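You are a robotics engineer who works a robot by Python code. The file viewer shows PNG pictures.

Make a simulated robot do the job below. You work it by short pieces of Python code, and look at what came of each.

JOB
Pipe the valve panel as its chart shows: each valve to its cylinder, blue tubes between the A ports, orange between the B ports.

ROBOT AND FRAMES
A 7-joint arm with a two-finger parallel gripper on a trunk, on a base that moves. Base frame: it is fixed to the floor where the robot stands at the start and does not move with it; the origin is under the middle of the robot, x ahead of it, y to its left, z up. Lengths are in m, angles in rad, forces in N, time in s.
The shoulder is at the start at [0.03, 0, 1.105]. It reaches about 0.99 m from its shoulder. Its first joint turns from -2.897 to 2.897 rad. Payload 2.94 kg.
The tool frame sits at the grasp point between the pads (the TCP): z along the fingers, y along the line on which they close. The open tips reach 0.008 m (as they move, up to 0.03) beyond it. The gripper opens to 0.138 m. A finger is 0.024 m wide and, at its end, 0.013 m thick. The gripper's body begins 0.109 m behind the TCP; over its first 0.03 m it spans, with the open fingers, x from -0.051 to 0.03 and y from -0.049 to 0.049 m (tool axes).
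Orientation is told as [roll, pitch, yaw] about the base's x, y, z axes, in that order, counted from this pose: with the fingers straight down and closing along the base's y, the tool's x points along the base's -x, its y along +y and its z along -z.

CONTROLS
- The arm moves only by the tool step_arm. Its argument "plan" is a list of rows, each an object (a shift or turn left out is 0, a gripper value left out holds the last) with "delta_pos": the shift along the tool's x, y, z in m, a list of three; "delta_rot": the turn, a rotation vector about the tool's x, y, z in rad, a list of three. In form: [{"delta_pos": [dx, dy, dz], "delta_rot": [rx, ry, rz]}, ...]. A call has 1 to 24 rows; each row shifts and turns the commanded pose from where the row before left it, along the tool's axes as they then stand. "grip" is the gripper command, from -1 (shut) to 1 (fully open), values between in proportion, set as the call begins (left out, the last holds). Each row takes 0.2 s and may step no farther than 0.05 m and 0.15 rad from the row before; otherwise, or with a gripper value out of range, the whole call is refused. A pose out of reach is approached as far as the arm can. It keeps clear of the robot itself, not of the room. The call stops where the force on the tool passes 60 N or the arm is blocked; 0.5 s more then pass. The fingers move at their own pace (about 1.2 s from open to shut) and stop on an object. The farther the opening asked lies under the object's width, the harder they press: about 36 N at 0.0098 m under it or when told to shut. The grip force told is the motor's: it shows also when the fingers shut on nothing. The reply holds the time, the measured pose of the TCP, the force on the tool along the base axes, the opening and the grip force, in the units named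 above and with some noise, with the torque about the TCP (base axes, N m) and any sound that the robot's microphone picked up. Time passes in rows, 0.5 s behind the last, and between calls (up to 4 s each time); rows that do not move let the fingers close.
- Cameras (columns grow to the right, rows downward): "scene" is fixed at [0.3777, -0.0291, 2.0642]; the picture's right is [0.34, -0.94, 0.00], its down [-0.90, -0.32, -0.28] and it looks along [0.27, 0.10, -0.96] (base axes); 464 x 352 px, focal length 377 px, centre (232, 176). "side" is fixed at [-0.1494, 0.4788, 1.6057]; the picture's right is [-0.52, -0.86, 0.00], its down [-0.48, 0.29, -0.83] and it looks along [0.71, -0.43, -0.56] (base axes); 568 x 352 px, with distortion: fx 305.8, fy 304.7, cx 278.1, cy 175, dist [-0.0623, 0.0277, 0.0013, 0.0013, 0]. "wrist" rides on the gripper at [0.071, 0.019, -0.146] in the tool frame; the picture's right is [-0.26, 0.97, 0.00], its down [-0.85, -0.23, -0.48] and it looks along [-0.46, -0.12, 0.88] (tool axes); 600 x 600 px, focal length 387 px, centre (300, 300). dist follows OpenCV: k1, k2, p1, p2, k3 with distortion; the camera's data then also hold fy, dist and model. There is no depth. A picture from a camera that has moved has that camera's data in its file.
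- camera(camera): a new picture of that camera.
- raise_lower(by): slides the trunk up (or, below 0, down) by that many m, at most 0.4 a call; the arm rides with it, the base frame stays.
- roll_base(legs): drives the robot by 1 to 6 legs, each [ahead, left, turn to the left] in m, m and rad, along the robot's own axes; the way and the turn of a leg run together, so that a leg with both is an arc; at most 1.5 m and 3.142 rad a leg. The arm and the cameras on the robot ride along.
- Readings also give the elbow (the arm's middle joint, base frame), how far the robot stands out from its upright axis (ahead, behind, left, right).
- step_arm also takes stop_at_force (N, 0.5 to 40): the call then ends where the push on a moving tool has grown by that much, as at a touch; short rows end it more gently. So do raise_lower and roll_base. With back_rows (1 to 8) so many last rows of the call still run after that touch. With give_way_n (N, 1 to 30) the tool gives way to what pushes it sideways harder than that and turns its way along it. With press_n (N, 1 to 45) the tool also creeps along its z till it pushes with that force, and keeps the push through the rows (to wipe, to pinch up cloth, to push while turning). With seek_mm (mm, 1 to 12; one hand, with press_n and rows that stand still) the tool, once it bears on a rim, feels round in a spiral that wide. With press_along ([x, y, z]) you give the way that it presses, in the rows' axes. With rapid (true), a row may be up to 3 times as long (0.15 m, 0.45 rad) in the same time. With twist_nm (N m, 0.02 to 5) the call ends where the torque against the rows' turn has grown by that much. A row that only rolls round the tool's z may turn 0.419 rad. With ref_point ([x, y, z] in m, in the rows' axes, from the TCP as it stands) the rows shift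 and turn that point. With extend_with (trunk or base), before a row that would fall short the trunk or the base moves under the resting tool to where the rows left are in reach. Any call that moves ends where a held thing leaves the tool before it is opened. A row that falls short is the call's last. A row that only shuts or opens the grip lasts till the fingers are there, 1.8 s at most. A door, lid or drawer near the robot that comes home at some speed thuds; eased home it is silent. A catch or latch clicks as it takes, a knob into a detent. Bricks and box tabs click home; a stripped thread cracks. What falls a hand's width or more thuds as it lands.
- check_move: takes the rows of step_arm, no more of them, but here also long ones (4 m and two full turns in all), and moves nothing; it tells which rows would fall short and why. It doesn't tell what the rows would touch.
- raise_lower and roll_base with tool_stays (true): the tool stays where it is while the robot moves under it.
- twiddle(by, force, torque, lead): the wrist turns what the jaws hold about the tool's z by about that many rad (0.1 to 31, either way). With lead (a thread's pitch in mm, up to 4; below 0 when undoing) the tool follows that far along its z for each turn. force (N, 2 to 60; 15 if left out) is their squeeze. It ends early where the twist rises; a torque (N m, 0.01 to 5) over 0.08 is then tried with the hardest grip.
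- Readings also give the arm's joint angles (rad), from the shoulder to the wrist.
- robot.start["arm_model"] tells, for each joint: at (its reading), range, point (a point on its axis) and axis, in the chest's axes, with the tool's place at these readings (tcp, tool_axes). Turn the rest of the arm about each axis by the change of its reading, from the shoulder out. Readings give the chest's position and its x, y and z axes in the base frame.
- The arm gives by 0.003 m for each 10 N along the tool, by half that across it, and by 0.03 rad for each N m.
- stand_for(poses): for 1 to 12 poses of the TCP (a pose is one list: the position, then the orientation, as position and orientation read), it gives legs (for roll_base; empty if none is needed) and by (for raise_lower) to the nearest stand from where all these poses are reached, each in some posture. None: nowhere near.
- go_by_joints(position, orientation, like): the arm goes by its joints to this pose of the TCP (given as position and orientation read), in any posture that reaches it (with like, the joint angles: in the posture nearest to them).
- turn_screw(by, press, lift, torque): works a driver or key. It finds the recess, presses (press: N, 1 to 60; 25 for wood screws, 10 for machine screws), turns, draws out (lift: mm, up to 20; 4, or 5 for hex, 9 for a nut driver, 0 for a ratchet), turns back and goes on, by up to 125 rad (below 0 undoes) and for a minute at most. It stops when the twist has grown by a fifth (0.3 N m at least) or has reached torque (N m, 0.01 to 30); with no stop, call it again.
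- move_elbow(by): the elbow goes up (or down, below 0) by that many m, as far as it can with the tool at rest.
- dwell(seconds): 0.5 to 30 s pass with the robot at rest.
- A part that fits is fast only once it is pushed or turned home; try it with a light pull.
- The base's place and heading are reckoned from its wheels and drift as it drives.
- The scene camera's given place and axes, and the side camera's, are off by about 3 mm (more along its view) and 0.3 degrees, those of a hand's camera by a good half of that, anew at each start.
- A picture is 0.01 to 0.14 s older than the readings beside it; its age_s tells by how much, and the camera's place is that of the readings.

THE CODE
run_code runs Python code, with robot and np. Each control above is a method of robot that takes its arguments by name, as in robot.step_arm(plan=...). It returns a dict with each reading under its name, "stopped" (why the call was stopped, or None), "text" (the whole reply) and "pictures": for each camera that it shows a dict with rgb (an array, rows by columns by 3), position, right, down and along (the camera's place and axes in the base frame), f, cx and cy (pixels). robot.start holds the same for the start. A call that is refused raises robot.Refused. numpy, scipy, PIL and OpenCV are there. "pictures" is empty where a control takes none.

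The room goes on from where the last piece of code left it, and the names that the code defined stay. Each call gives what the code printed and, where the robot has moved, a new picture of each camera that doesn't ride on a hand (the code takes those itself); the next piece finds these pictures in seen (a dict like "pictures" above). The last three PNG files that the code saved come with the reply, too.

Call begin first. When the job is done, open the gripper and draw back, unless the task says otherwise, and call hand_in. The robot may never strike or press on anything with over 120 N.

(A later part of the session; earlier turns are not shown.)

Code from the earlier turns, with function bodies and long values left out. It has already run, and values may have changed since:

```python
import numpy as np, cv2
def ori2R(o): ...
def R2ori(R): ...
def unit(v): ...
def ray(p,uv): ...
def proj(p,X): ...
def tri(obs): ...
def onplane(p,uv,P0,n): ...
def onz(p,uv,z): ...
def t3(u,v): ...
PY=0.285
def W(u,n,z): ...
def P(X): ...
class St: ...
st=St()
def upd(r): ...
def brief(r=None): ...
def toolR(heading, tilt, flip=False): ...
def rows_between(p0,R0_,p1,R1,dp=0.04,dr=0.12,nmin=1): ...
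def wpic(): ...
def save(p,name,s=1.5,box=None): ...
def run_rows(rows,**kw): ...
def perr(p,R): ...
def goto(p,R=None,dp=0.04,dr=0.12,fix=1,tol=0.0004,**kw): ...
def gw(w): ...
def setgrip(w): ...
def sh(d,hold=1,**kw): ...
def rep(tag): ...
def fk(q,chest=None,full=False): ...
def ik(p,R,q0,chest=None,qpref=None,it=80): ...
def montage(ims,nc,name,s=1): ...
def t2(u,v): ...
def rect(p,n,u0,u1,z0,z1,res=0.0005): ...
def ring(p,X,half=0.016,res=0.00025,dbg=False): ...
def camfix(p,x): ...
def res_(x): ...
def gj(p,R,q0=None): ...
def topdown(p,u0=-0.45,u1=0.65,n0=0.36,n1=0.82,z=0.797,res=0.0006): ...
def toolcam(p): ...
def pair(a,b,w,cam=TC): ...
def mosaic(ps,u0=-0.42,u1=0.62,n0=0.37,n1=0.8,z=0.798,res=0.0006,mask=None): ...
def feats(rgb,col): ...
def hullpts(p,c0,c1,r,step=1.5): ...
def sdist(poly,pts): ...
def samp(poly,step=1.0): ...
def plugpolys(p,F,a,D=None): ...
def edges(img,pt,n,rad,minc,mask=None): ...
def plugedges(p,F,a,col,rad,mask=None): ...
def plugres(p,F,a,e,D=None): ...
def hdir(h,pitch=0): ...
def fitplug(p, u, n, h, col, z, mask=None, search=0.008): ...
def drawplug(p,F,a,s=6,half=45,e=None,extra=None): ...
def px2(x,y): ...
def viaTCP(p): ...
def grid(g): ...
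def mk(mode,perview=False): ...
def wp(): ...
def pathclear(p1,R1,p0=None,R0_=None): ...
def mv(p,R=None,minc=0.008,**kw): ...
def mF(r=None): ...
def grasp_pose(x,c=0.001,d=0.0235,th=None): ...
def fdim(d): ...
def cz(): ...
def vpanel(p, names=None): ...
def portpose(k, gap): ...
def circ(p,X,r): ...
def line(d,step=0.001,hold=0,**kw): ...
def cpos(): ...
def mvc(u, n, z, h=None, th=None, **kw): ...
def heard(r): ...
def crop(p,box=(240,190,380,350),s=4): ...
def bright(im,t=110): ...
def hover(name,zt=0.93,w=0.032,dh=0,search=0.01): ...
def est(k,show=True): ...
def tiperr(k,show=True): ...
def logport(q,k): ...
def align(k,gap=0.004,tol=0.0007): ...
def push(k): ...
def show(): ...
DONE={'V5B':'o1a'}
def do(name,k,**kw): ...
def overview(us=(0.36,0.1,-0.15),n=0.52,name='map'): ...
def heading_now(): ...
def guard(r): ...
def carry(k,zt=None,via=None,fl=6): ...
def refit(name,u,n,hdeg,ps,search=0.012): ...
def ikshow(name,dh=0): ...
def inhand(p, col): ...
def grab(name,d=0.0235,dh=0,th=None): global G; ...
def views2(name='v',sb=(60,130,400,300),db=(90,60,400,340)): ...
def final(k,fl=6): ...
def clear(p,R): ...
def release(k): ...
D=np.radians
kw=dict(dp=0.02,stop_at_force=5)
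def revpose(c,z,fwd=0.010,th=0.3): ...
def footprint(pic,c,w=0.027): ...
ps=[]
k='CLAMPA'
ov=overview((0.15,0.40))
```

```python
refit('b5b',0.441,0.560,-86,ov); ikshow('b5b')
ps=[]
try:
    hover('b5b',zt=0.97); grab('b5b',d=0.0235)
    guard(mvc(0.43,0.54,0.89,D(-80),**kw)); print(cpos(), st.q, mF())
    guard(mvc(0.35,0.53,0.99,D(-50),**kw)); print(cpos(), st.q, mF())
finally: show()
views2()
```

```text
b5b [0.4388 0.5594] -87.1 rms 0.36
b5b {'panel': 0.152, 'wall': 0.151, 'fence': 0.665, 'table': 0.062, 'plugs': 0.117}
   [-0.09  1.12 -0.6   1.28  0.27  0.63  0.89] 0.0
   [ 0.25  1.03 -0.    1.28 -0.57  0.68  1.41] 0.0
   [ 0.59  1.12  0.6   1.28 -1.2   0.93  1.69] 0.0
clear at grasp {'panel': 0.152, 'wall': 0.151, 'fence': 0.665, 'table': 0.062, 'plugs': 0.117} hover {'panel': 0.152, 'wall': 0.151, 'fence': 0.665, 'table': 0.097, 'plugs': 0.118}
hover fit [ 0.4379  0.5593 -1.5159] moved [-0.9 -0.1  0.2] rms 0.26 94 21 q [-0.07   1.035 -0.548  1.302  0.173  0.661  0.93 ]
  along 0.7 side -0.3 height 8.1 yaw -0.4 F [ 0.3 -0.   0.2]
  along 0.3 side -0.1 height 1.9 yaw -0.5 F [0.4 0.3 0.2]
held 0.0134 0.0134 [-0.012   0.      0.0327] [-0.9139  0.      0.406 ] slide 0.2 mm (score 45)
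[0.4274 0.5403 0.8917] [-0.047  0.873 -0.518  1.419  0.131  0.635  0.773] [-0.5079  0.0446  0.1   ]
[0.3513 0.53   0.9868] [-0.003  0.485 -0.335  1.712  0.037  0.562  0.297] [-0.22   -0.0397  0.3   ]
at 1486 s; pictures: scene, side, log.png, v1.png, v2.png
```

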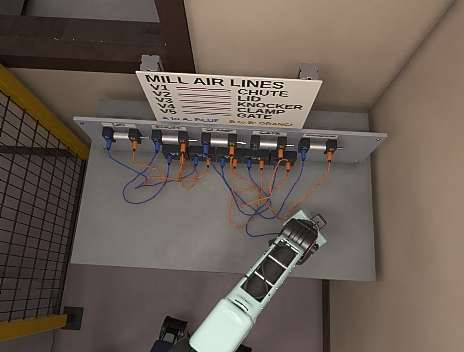

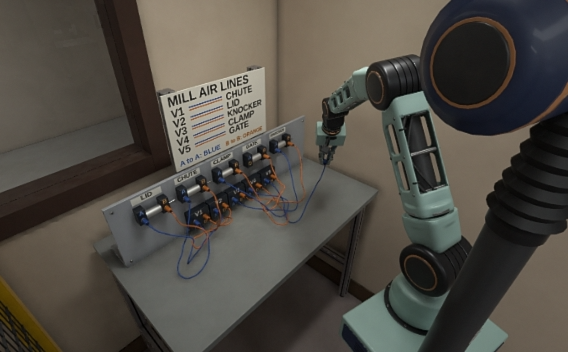

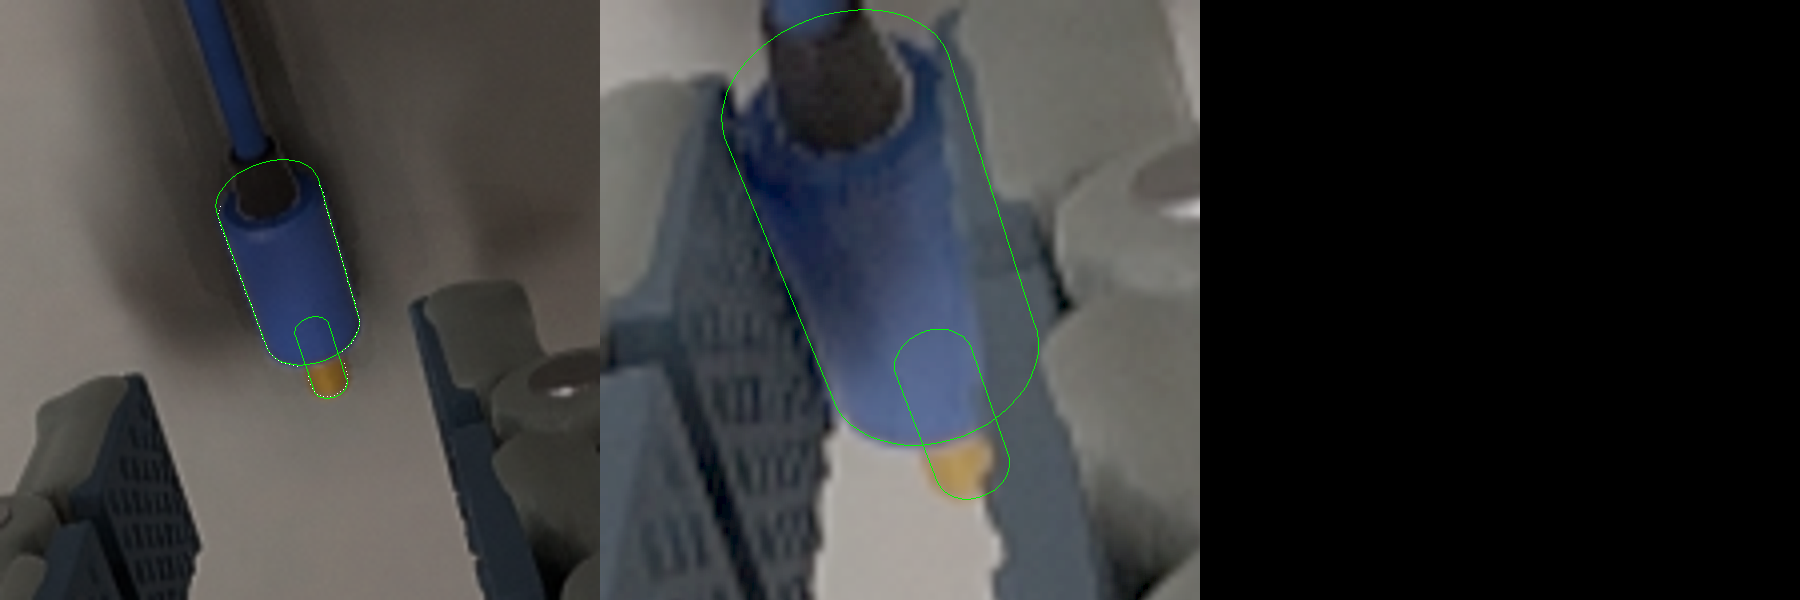

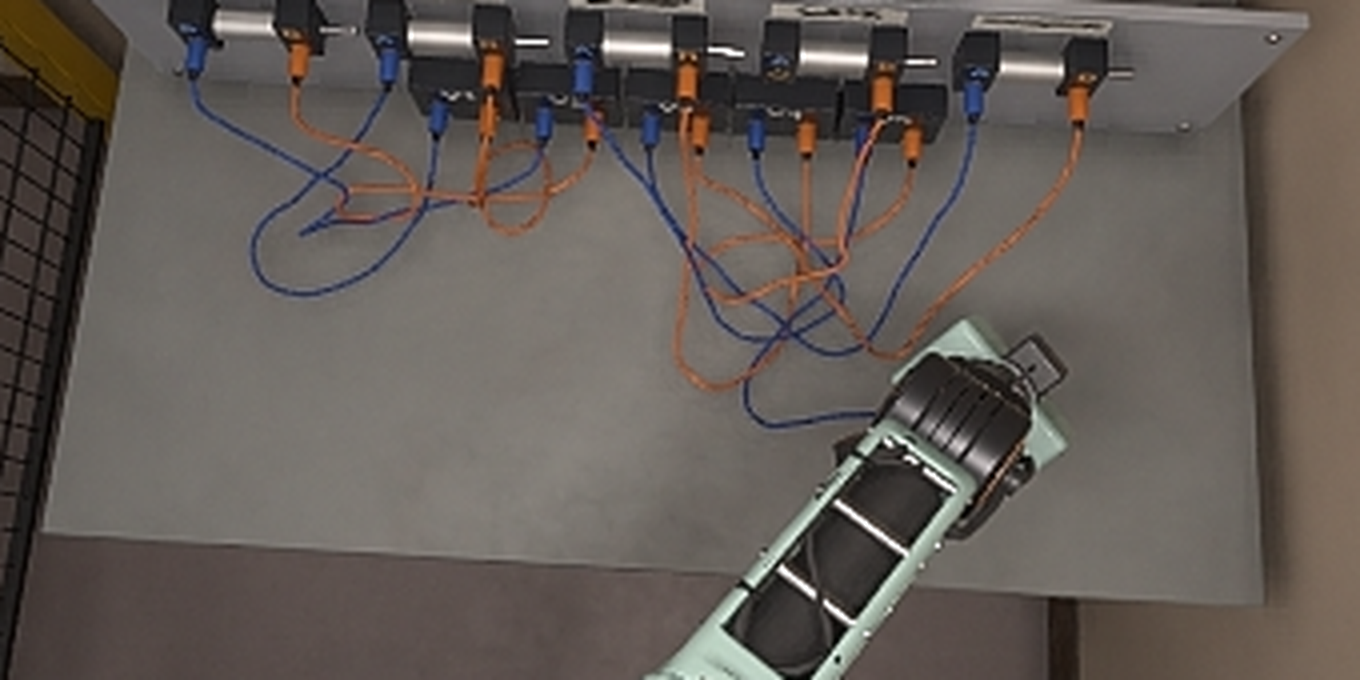

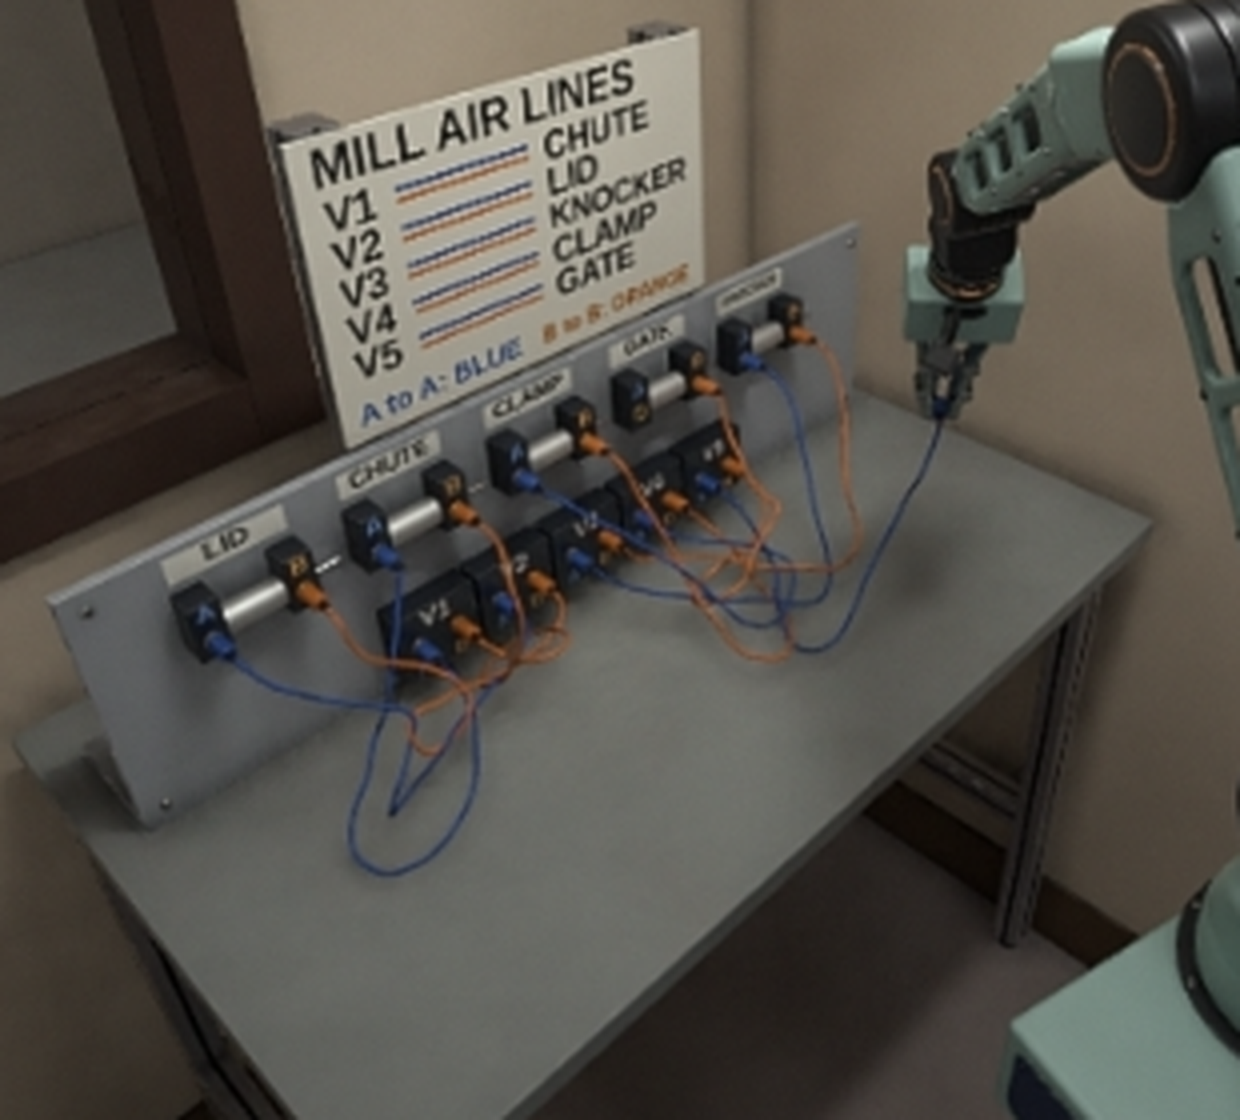

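```python
k='GATEA'
try:
    guard(mvc(0.26,0.59,1.0,D(-25),**kw)); print(cpos(), st.q, mF())
    guard(mvc(0.18,0.64,0.995,D(0),**kw)); print(cpos(), st.q, mF())
    final(k,5); align(k); push(k); release(k)
finally: show()
```

```text
[0.2611 0.5915 1.0021] [ 0.052  0.464 -0.108  1.667  0.08   0.599 -0.047] [ 0.2598 -0.1803 -0.1   ]
[0.1804 0.6405 0.9948] [ 0.124  0.532  0.11   1.58   0.126  0.642 -0.408] [-0.0116  0.316   0.1   ]
at GATEA q [ 0.049  0.754  0.082  1.269  0.087  0.714 -0.347] {'panel': 0.066, 'wall': 0.371, 'fence': 0.544, 'table': 0.23, 'plugs': 0.049} F [ 0.1 -0.1 -0. ]
 tip tcp [ -2.2 -10.2  -0.6] vis [ -1.9 -10.7  -0.5] 0 rings; F [ 0.1 -0.1 -0. ] w 0.0134 []
 tip tcp [ 1.1 -6.5  0.3] vis [ 0.8 -6.2  0. ] 0 rings; F [ 0.2 -0.1 -0.3] w 0.0134 []
 tip tcp [ 0.4 -3.5  0.1] vis [ 0.4 -3.4  0.8] 0 rings; F [-0.  -0.1  0.2] w 0.0134 []
 tip tcp [ 1.  -3.7  1. ] vis [ 0.1 -4.1  1.3] 0 rings; F [ 0.2 -0.1  0.1] w 0.0134 []
 tip tcp [ 0.2 -4.4 -1.2] vis [ 0.2 -4.2 -1.2] 0 rings; F [-0.   0.  -0.2] w 0.0134 []
 tip tcp [-0.5 -3.3  0.5] vis [-0.2 -3.4  0.5] 0 rings; F [-0.   0.4 -0.4] w 0.0134 []
 tip tcp [-0.4  4.6  0.9] vis [-0.   4.8  0.3] 0 rings; F [-0.4 -2.   0.8] w 0.0134 []
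 tip tcp [-0.6  4.7  0.9] vis [-0.8  5.4  0.6] 0 rings; F [-0.8 -4.9  2. ] w 0.0134 []
 tip tcp [-0.4  5.2  1.1] vis [0.1 5.1 0.7] 0 rings; F [-1.  -7.8  2.2] w 0.0134 []
 tip tcp [-0.5  5.5  1.1] vis [0.  6.2 1.5] 0 rings; F [-0.9 -9.3  2.4] w 0.0134 []
 tip tcp [0.5 5.5 0.1] vis [-0.3  5.5  0. ] 0 rings; F [ -1.1 -12.    2.6] w 0.0128 []
 tip tcp [-0.3  8.7 -0.6] vis [-0.3  9.1 -0.3] 0 rings; F [-1.1 -9.4  2.2] w 0.0128 ['heard: snap']
 tip tcp [-0.3  8.9 -0.6] vis [ 0.1  9.7 -0.5] 0 rings; F [ -1.3 -12.2   3. ] w 0.0128 []
 tip tcp [ 0.1 10.1 -1.1] vis [ 0.2 10.  -0.7] 0 rings; F [ -0.8 -16.3   3.3] w 0.0128 []
 tip tcp [ 0.   9.9 -1. ] vis [-0.3 10.3 -0.7] 0 rings; F [ 0.8 -2.4  0.2] w 0.0128 []
 tip tcp [0.5 9.  0.4] vis [0.1 9.9 0.2] 0 rings; F [ 0.6  2.  -0.3] w 0.0128 []
 tip tcp [0.6 9.  0.4] vis [ 0.1 10.  -0. ] 0 rings; F [ 0.4  4.6 -0.4] w 0.0128 []
DONE GATEA b5b pull 4.6
at 1523 s; pictures: scene, side, log.png
```

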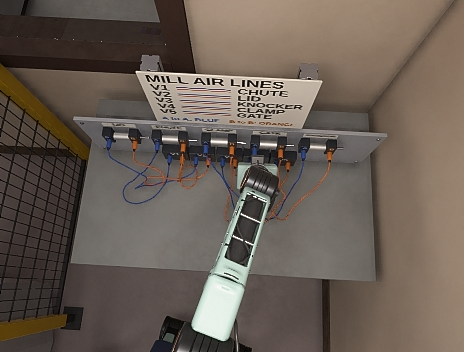

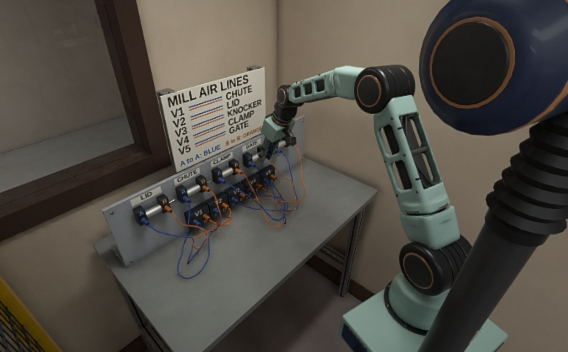

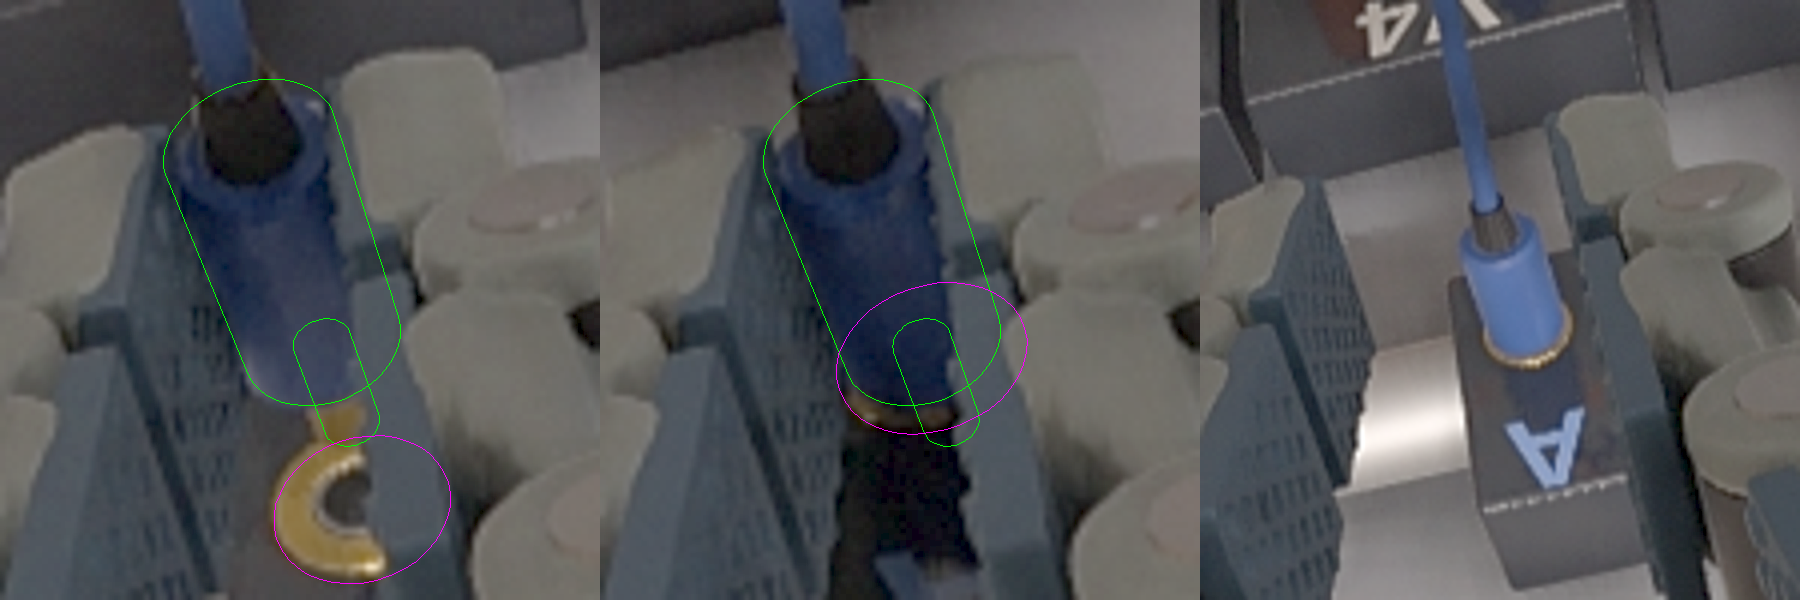

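```python
mvc(0.18,0.60,1.04,0); setgrip(0.138)
insp={}
for u in (0.36,0.22,0.08,-0.06,-0.20):
    mv(W(u,0.62,1.09),toolR(PY,0.12)); upd(robot.dwell(seconds=0.6)); insp[u]=wp()
print(st.q)
def rot180(p): return np.ascontiguousarray(np.asarray(bright(p['rgb']))[::-1,::-1])
save(np.hstack([rot180(insp[u]) for u in (-0.20,-0.06)]),'i1',1.5)
save(np.hstack([rot180(insp[u]) for u in (0.08,0.22)]),'i2',1.5)
save(rot180(insp[0.36]),'i3',1.5)
```

```text
[-0.588  0.661  0.099  1.107 -0.112  1.269  0.403]
at 1535 s; pictures: scene, side, i1.png, i2.png, i3.png
```

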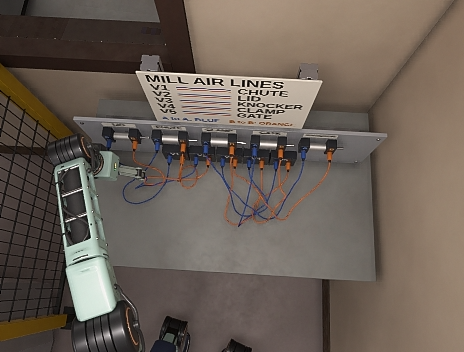

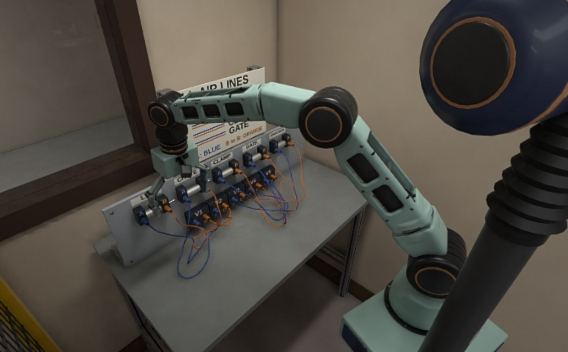

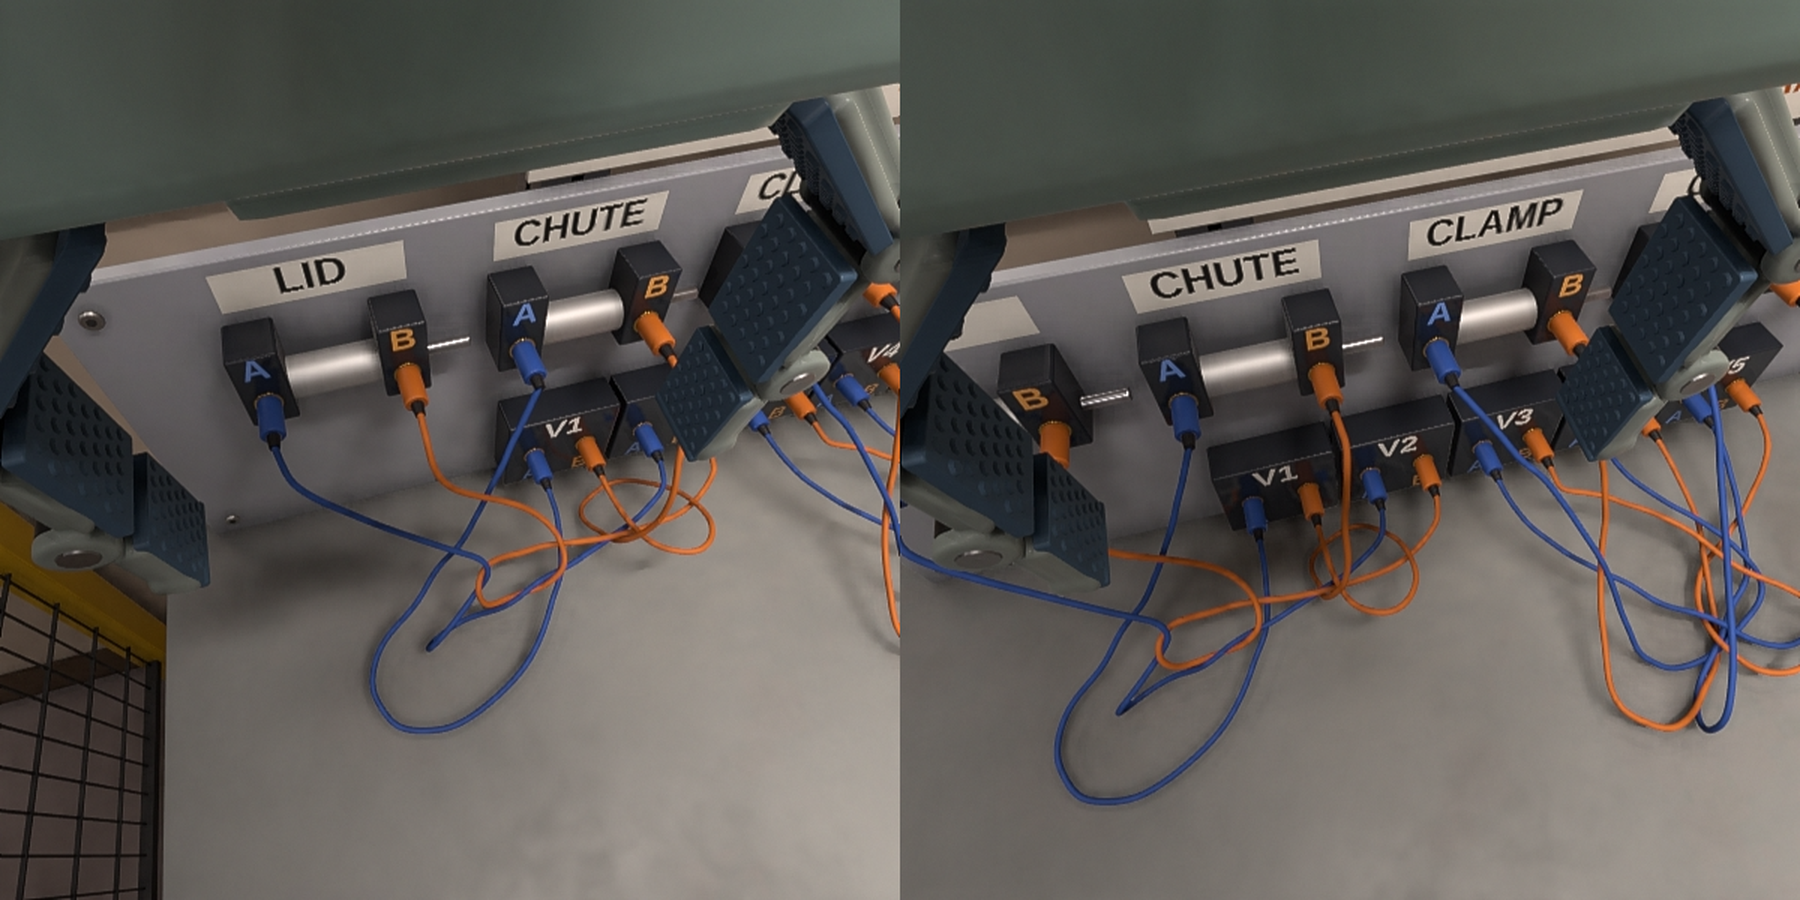

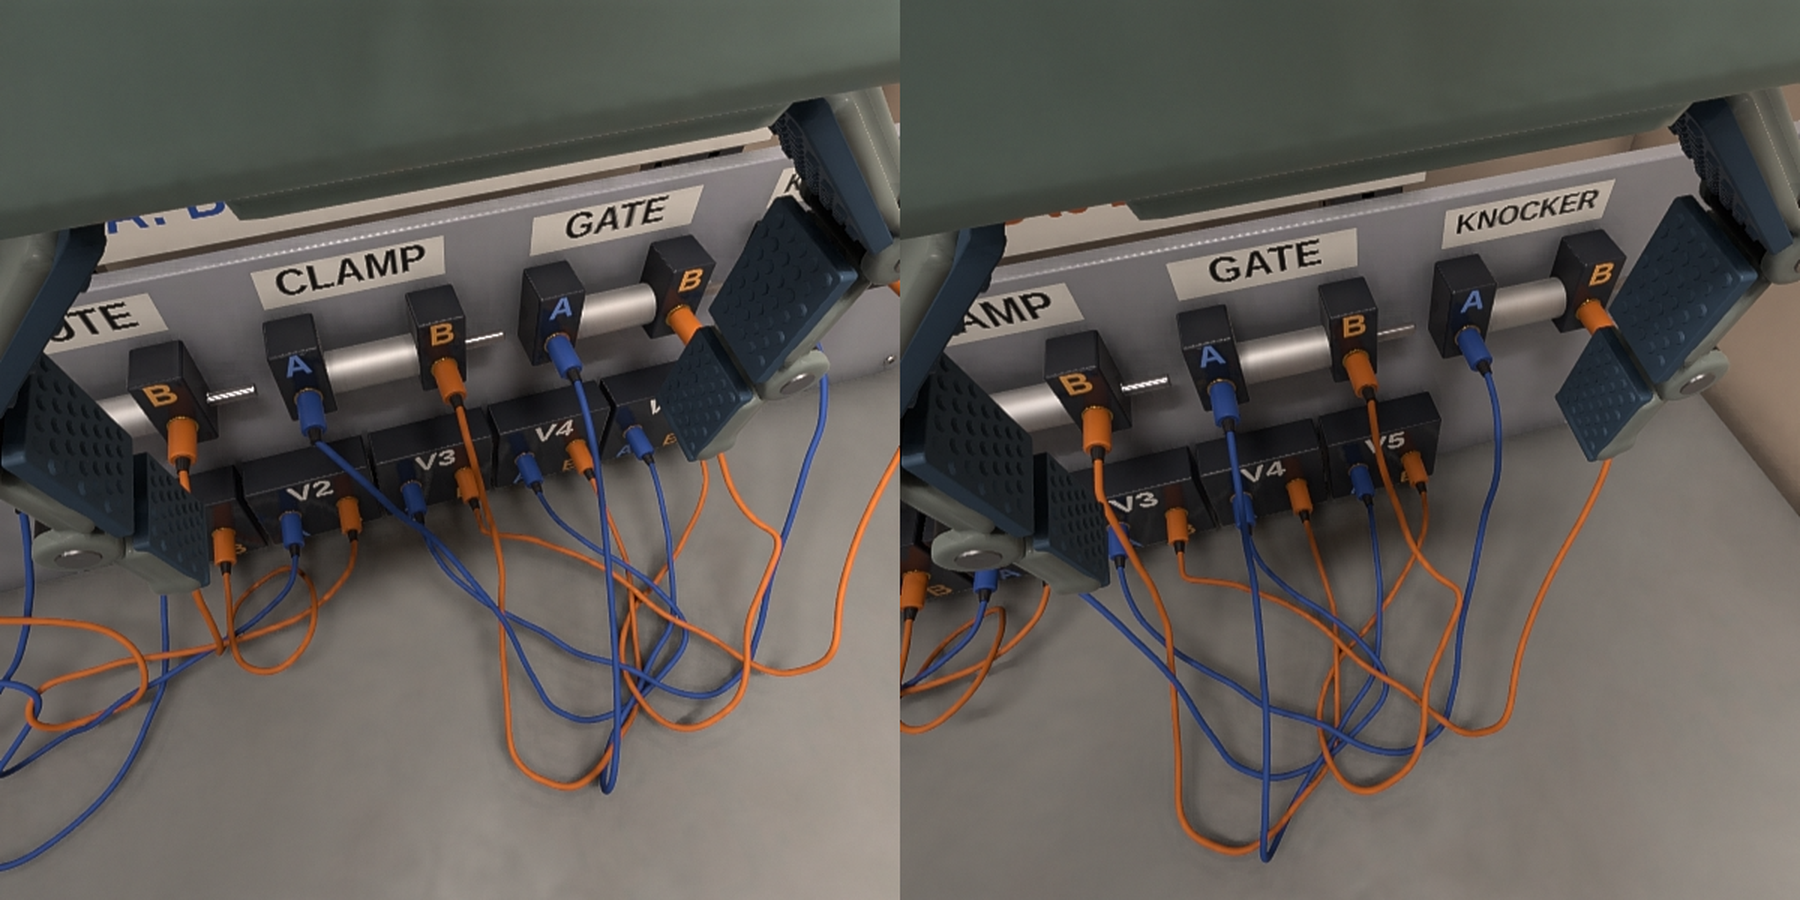

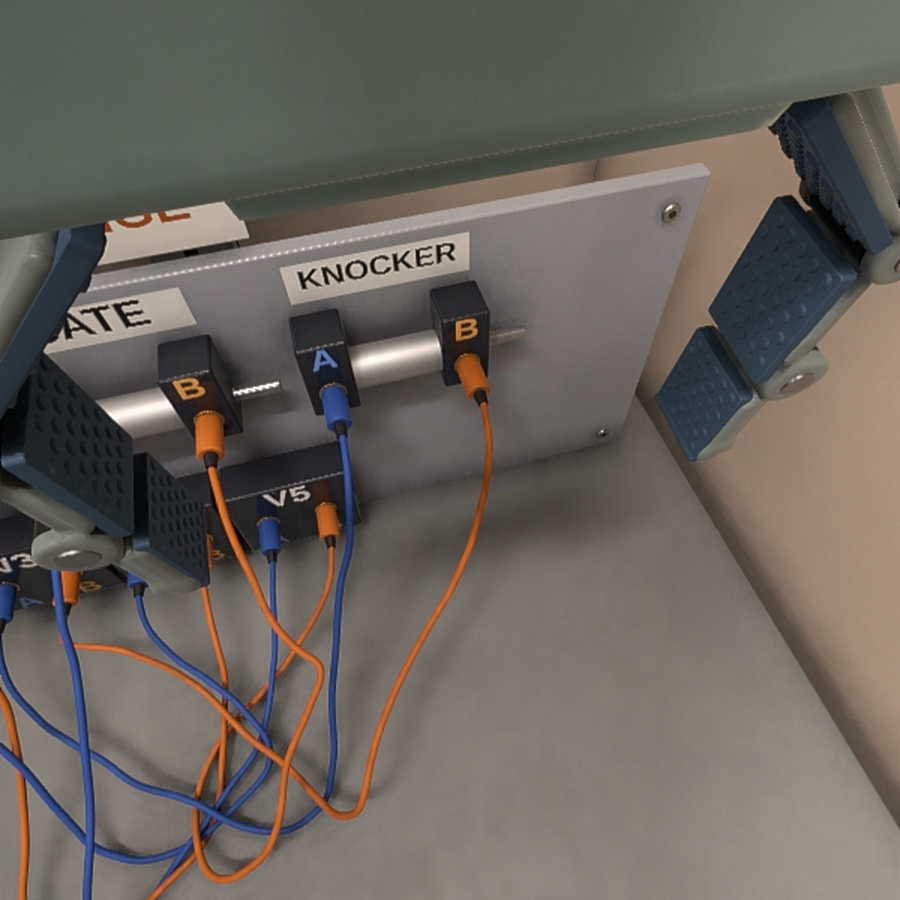

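```python
L=[]
mv(W(-0.12,0.56,1.06),toolR(PY,0.0))
for (u,n,z,h,t) in [(-0.14,0.58,0.98,0,0.0),(-0.10,0.56,0.99,45,0.1),(-0.16,0.56,0.99,-35,0.0)]:
    try:
        guard(mv(W(u,n,z),toolR(PY+D(h),t),dp=0.03,stop_at_force=5)); upd(robot.dwell(seconds=0.6)); L.append(wp()); print(st.q, clear(st.p,st.R))
    except Exception as e: print(u,n,h,e)
for i,p in enumerate(L): save(rot180(p)[120:],'l%d'%i,2)
```

```text
[-0.489  0.675  0.096  1.405 -0.075  1.068  0.319] {'panel': 0.137, 'wall': 0.689, 'fence': 0.226, 'table': 0.218, 'plugs': 0.134}
[-0.239  0.539  0.304  1.628 -0.129  0.918 -0.501] {'panel': 0.174, 'wall': 0.606, 'fence': 0.248, 'table': 0.23, 'plugs': 0.142}
[-0.606  0.613 -0.023  1.473  0.014  1.049  0.909] {'panel': 0.159, 'wall': 0.686, 'fence': 0.156, 'table': 0.232, 'plugs': 0.138}
at 1547 s; pictures: scene, side, l0.png, l1.png, l2.png
```

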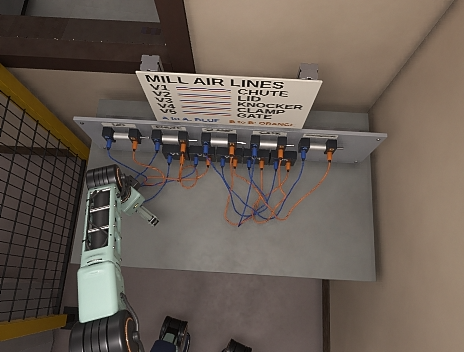

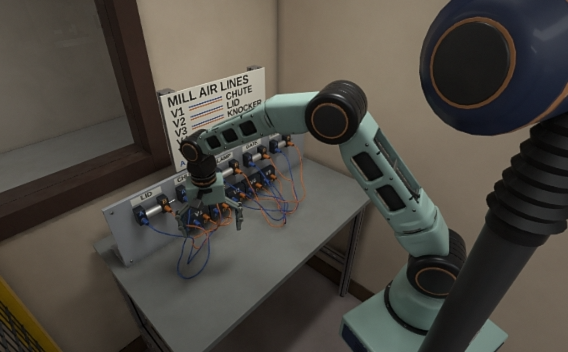

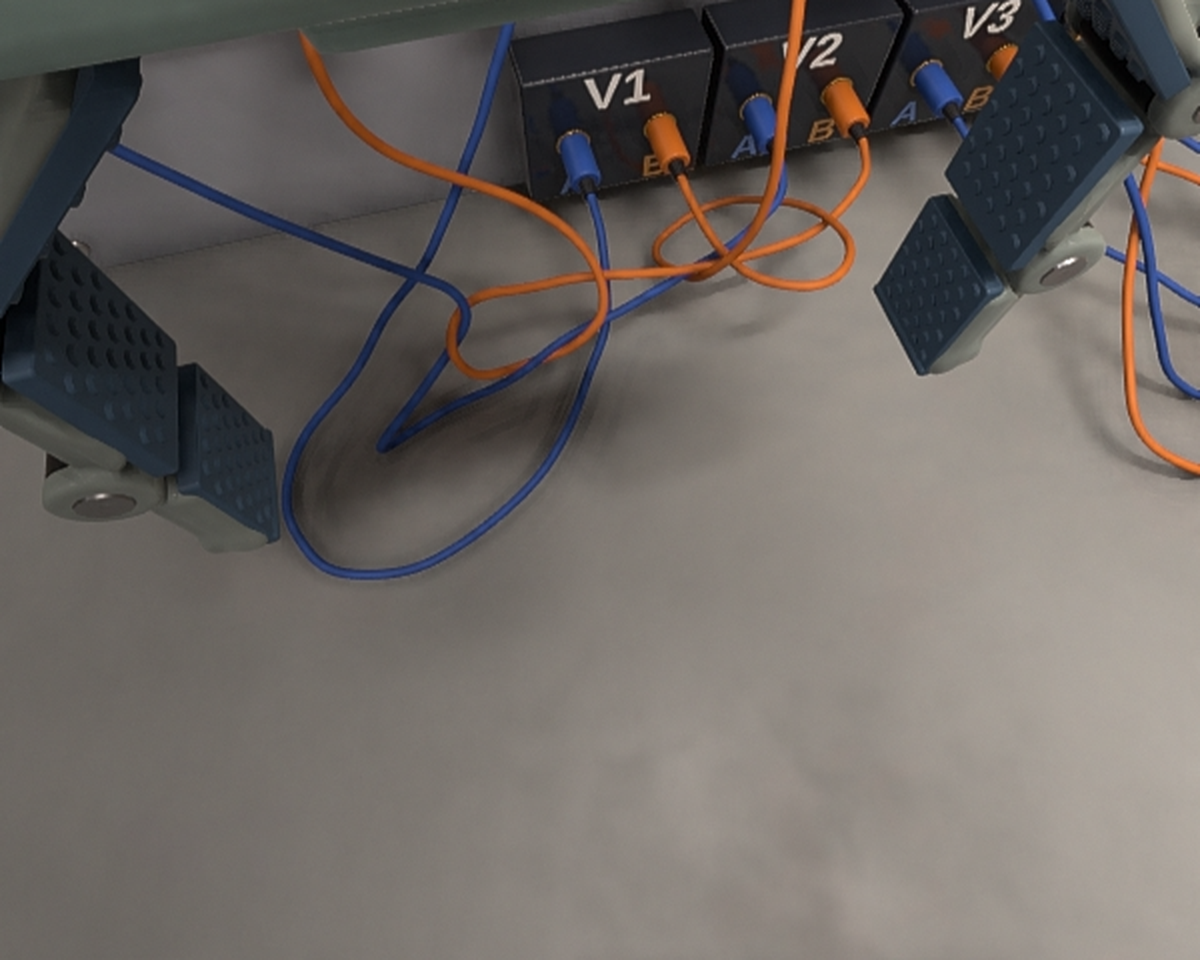

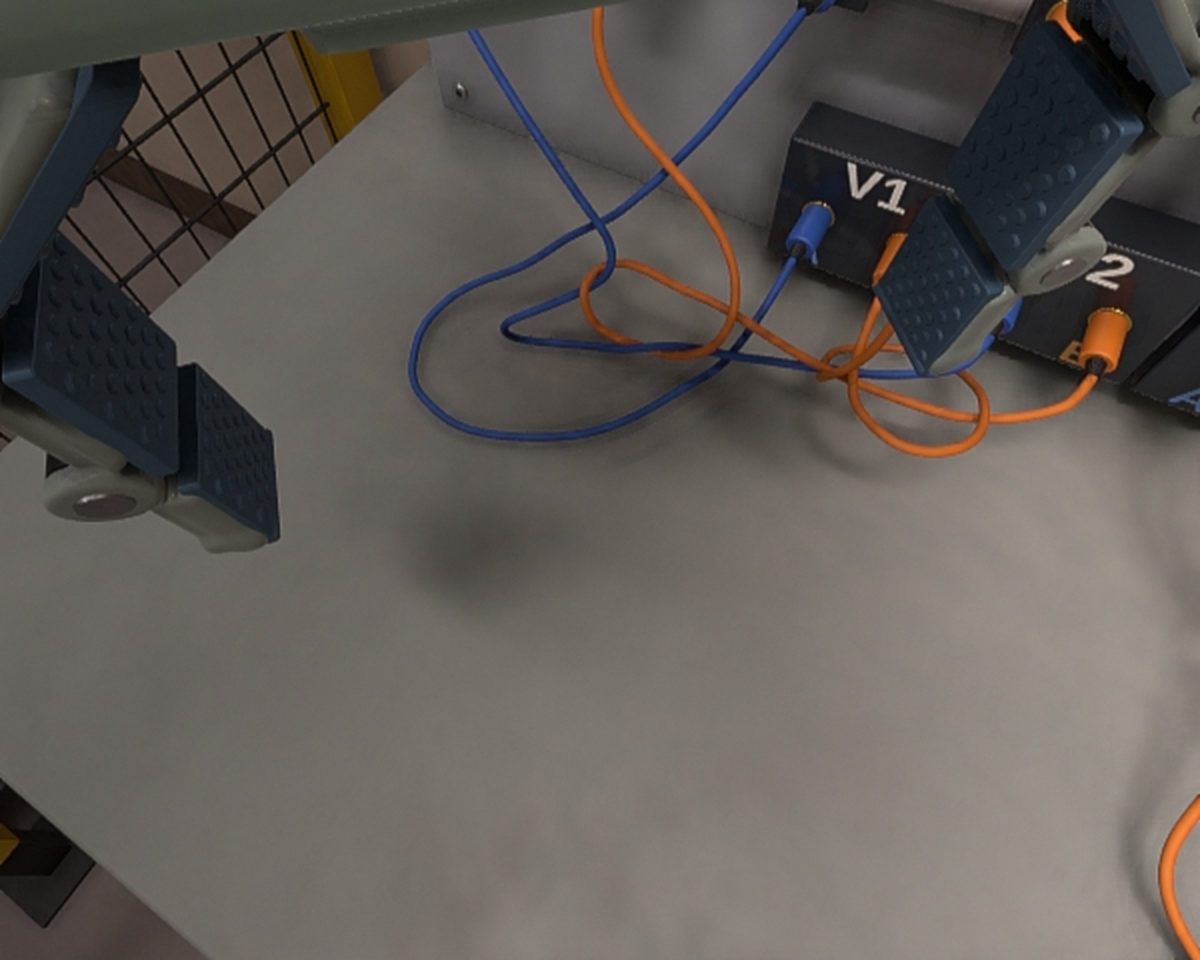

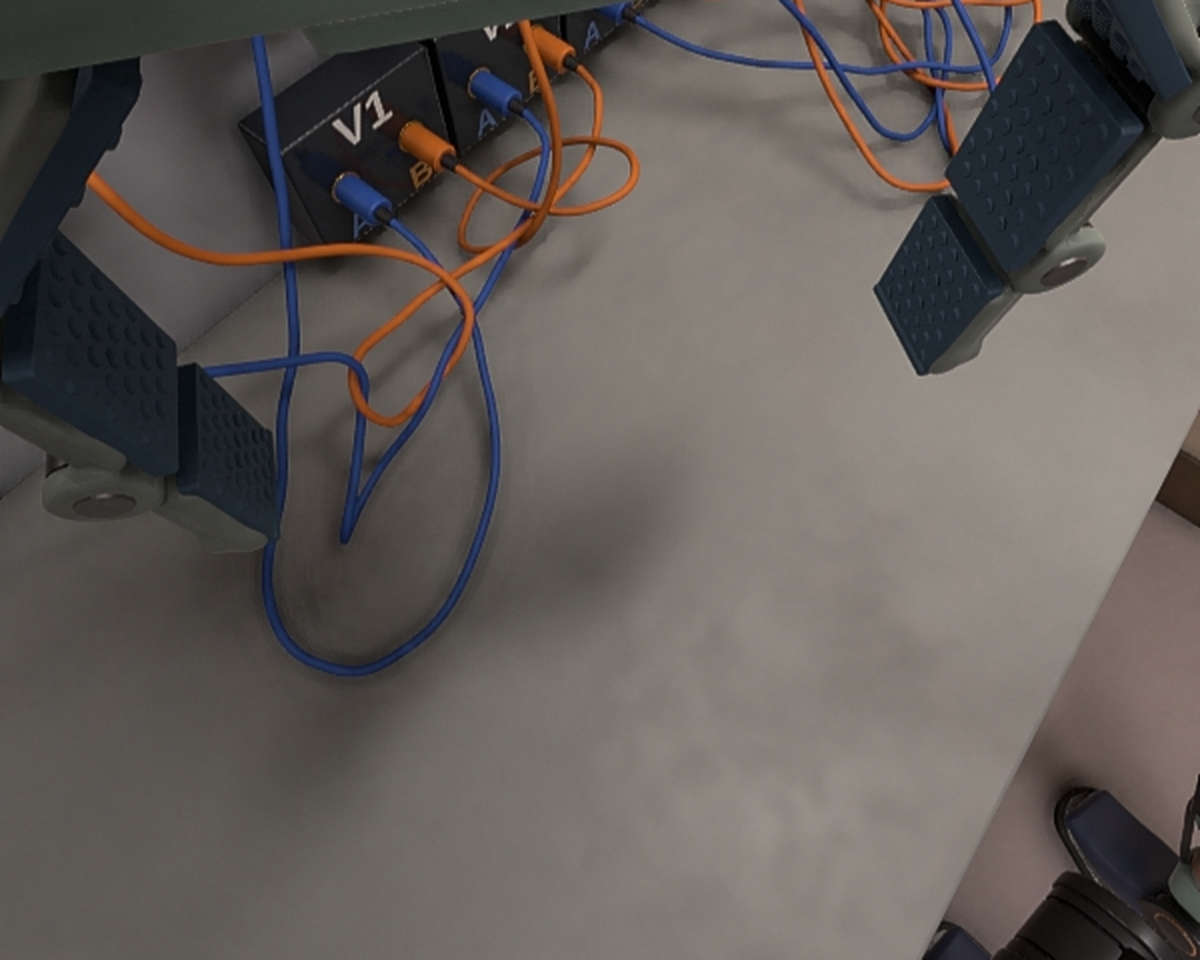

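```python
guard(mv(W(-0.08,0.50,1.10),toolR(PY,0.0),dp=0.03,stop_at_force=8))
guard(mv(W(0.05,0.33,1.20),toolR(PY,0.0),dp=0.03,stop_at_force=8))
upd(robot.dwell(seconds=3)); print(P(st.p), st.last['grip_width'], mF(), len(DONE), DONE)
views2()
```

```text
[0.045  0.3352 1.2033] 0.1379 [-0.0199  0.11   -0.05  ] 20 {'V5B': 'o1a', 'V5A': 'b5a', 'V4B': 'o2a', 'V4A': 'b4b', 'V3A': 'b2a', 'V2A': 'b1a', 'V2B': 'o3b', 'V3B': 'o5a', 'V1B': 'o4a', 'V1A': 'b3a', 'CHUTEA': 'b3b', 'KNOCKERA': 'b2b', 'LIDB': 'o3a', 'KNOCKERB': 'o5b', 'LIDA': 'b1b', 'CHUTEB': 'o4b', 'GATEB': 'o1b', 'CLAMPB': 'o2b', 'CLAMPA': 'b4a', 'GATEA': 'b5b'}
at 1568 s; pictures: scene, side, v1.png, v2.png
```

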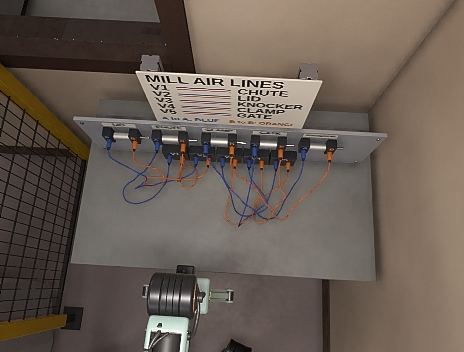

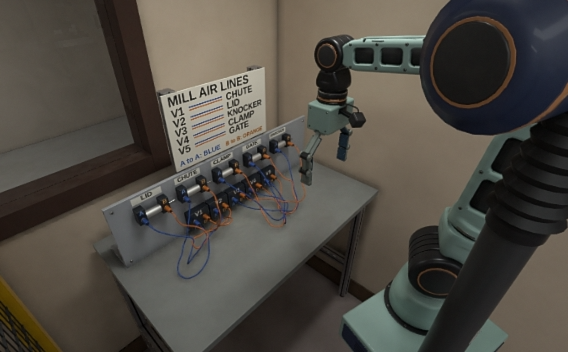

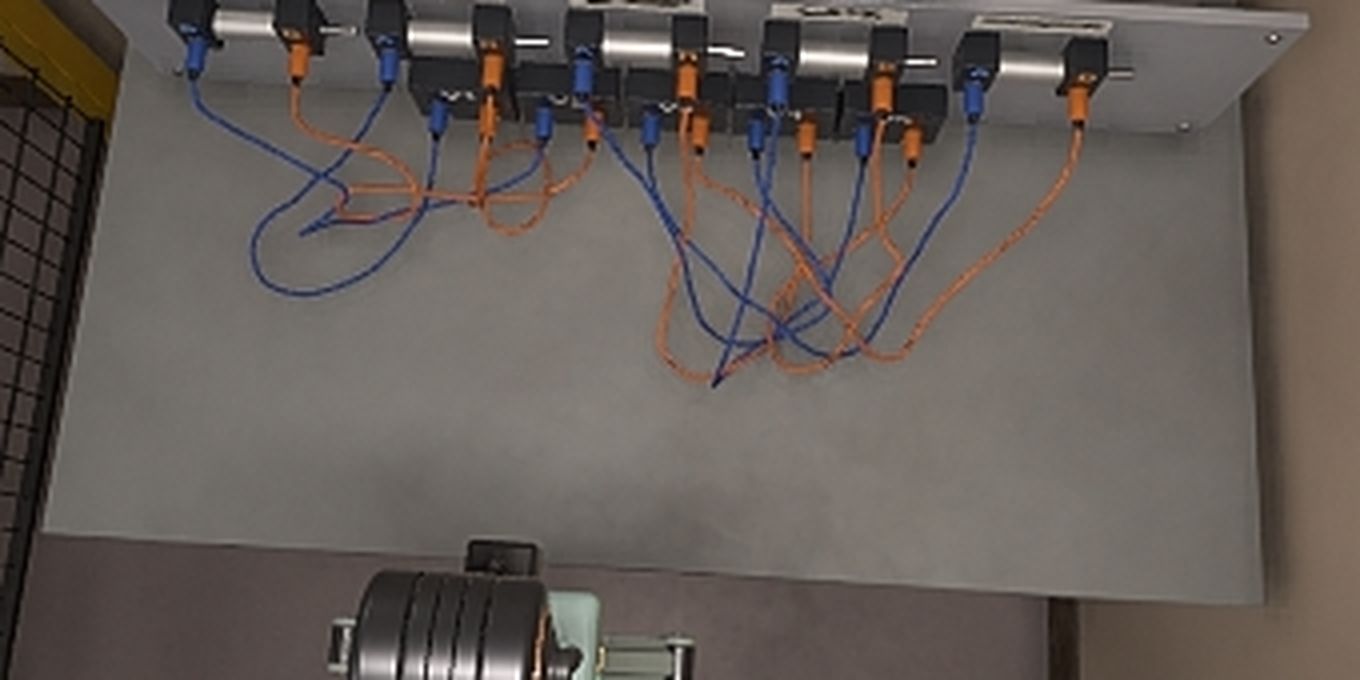

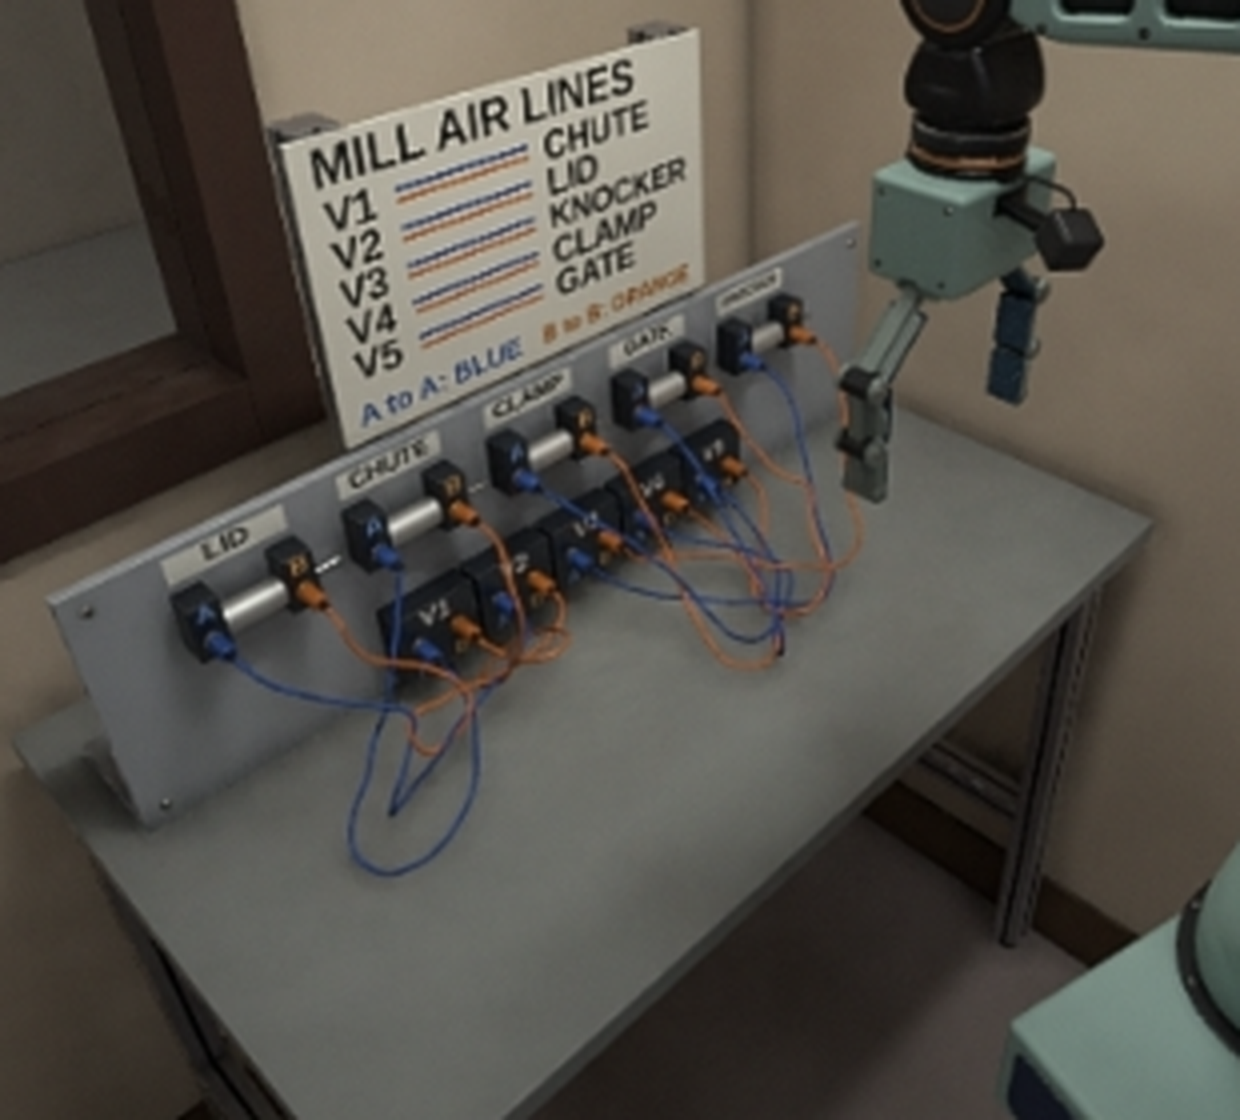

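Request:
hand_in()

```text
Handed in.
```

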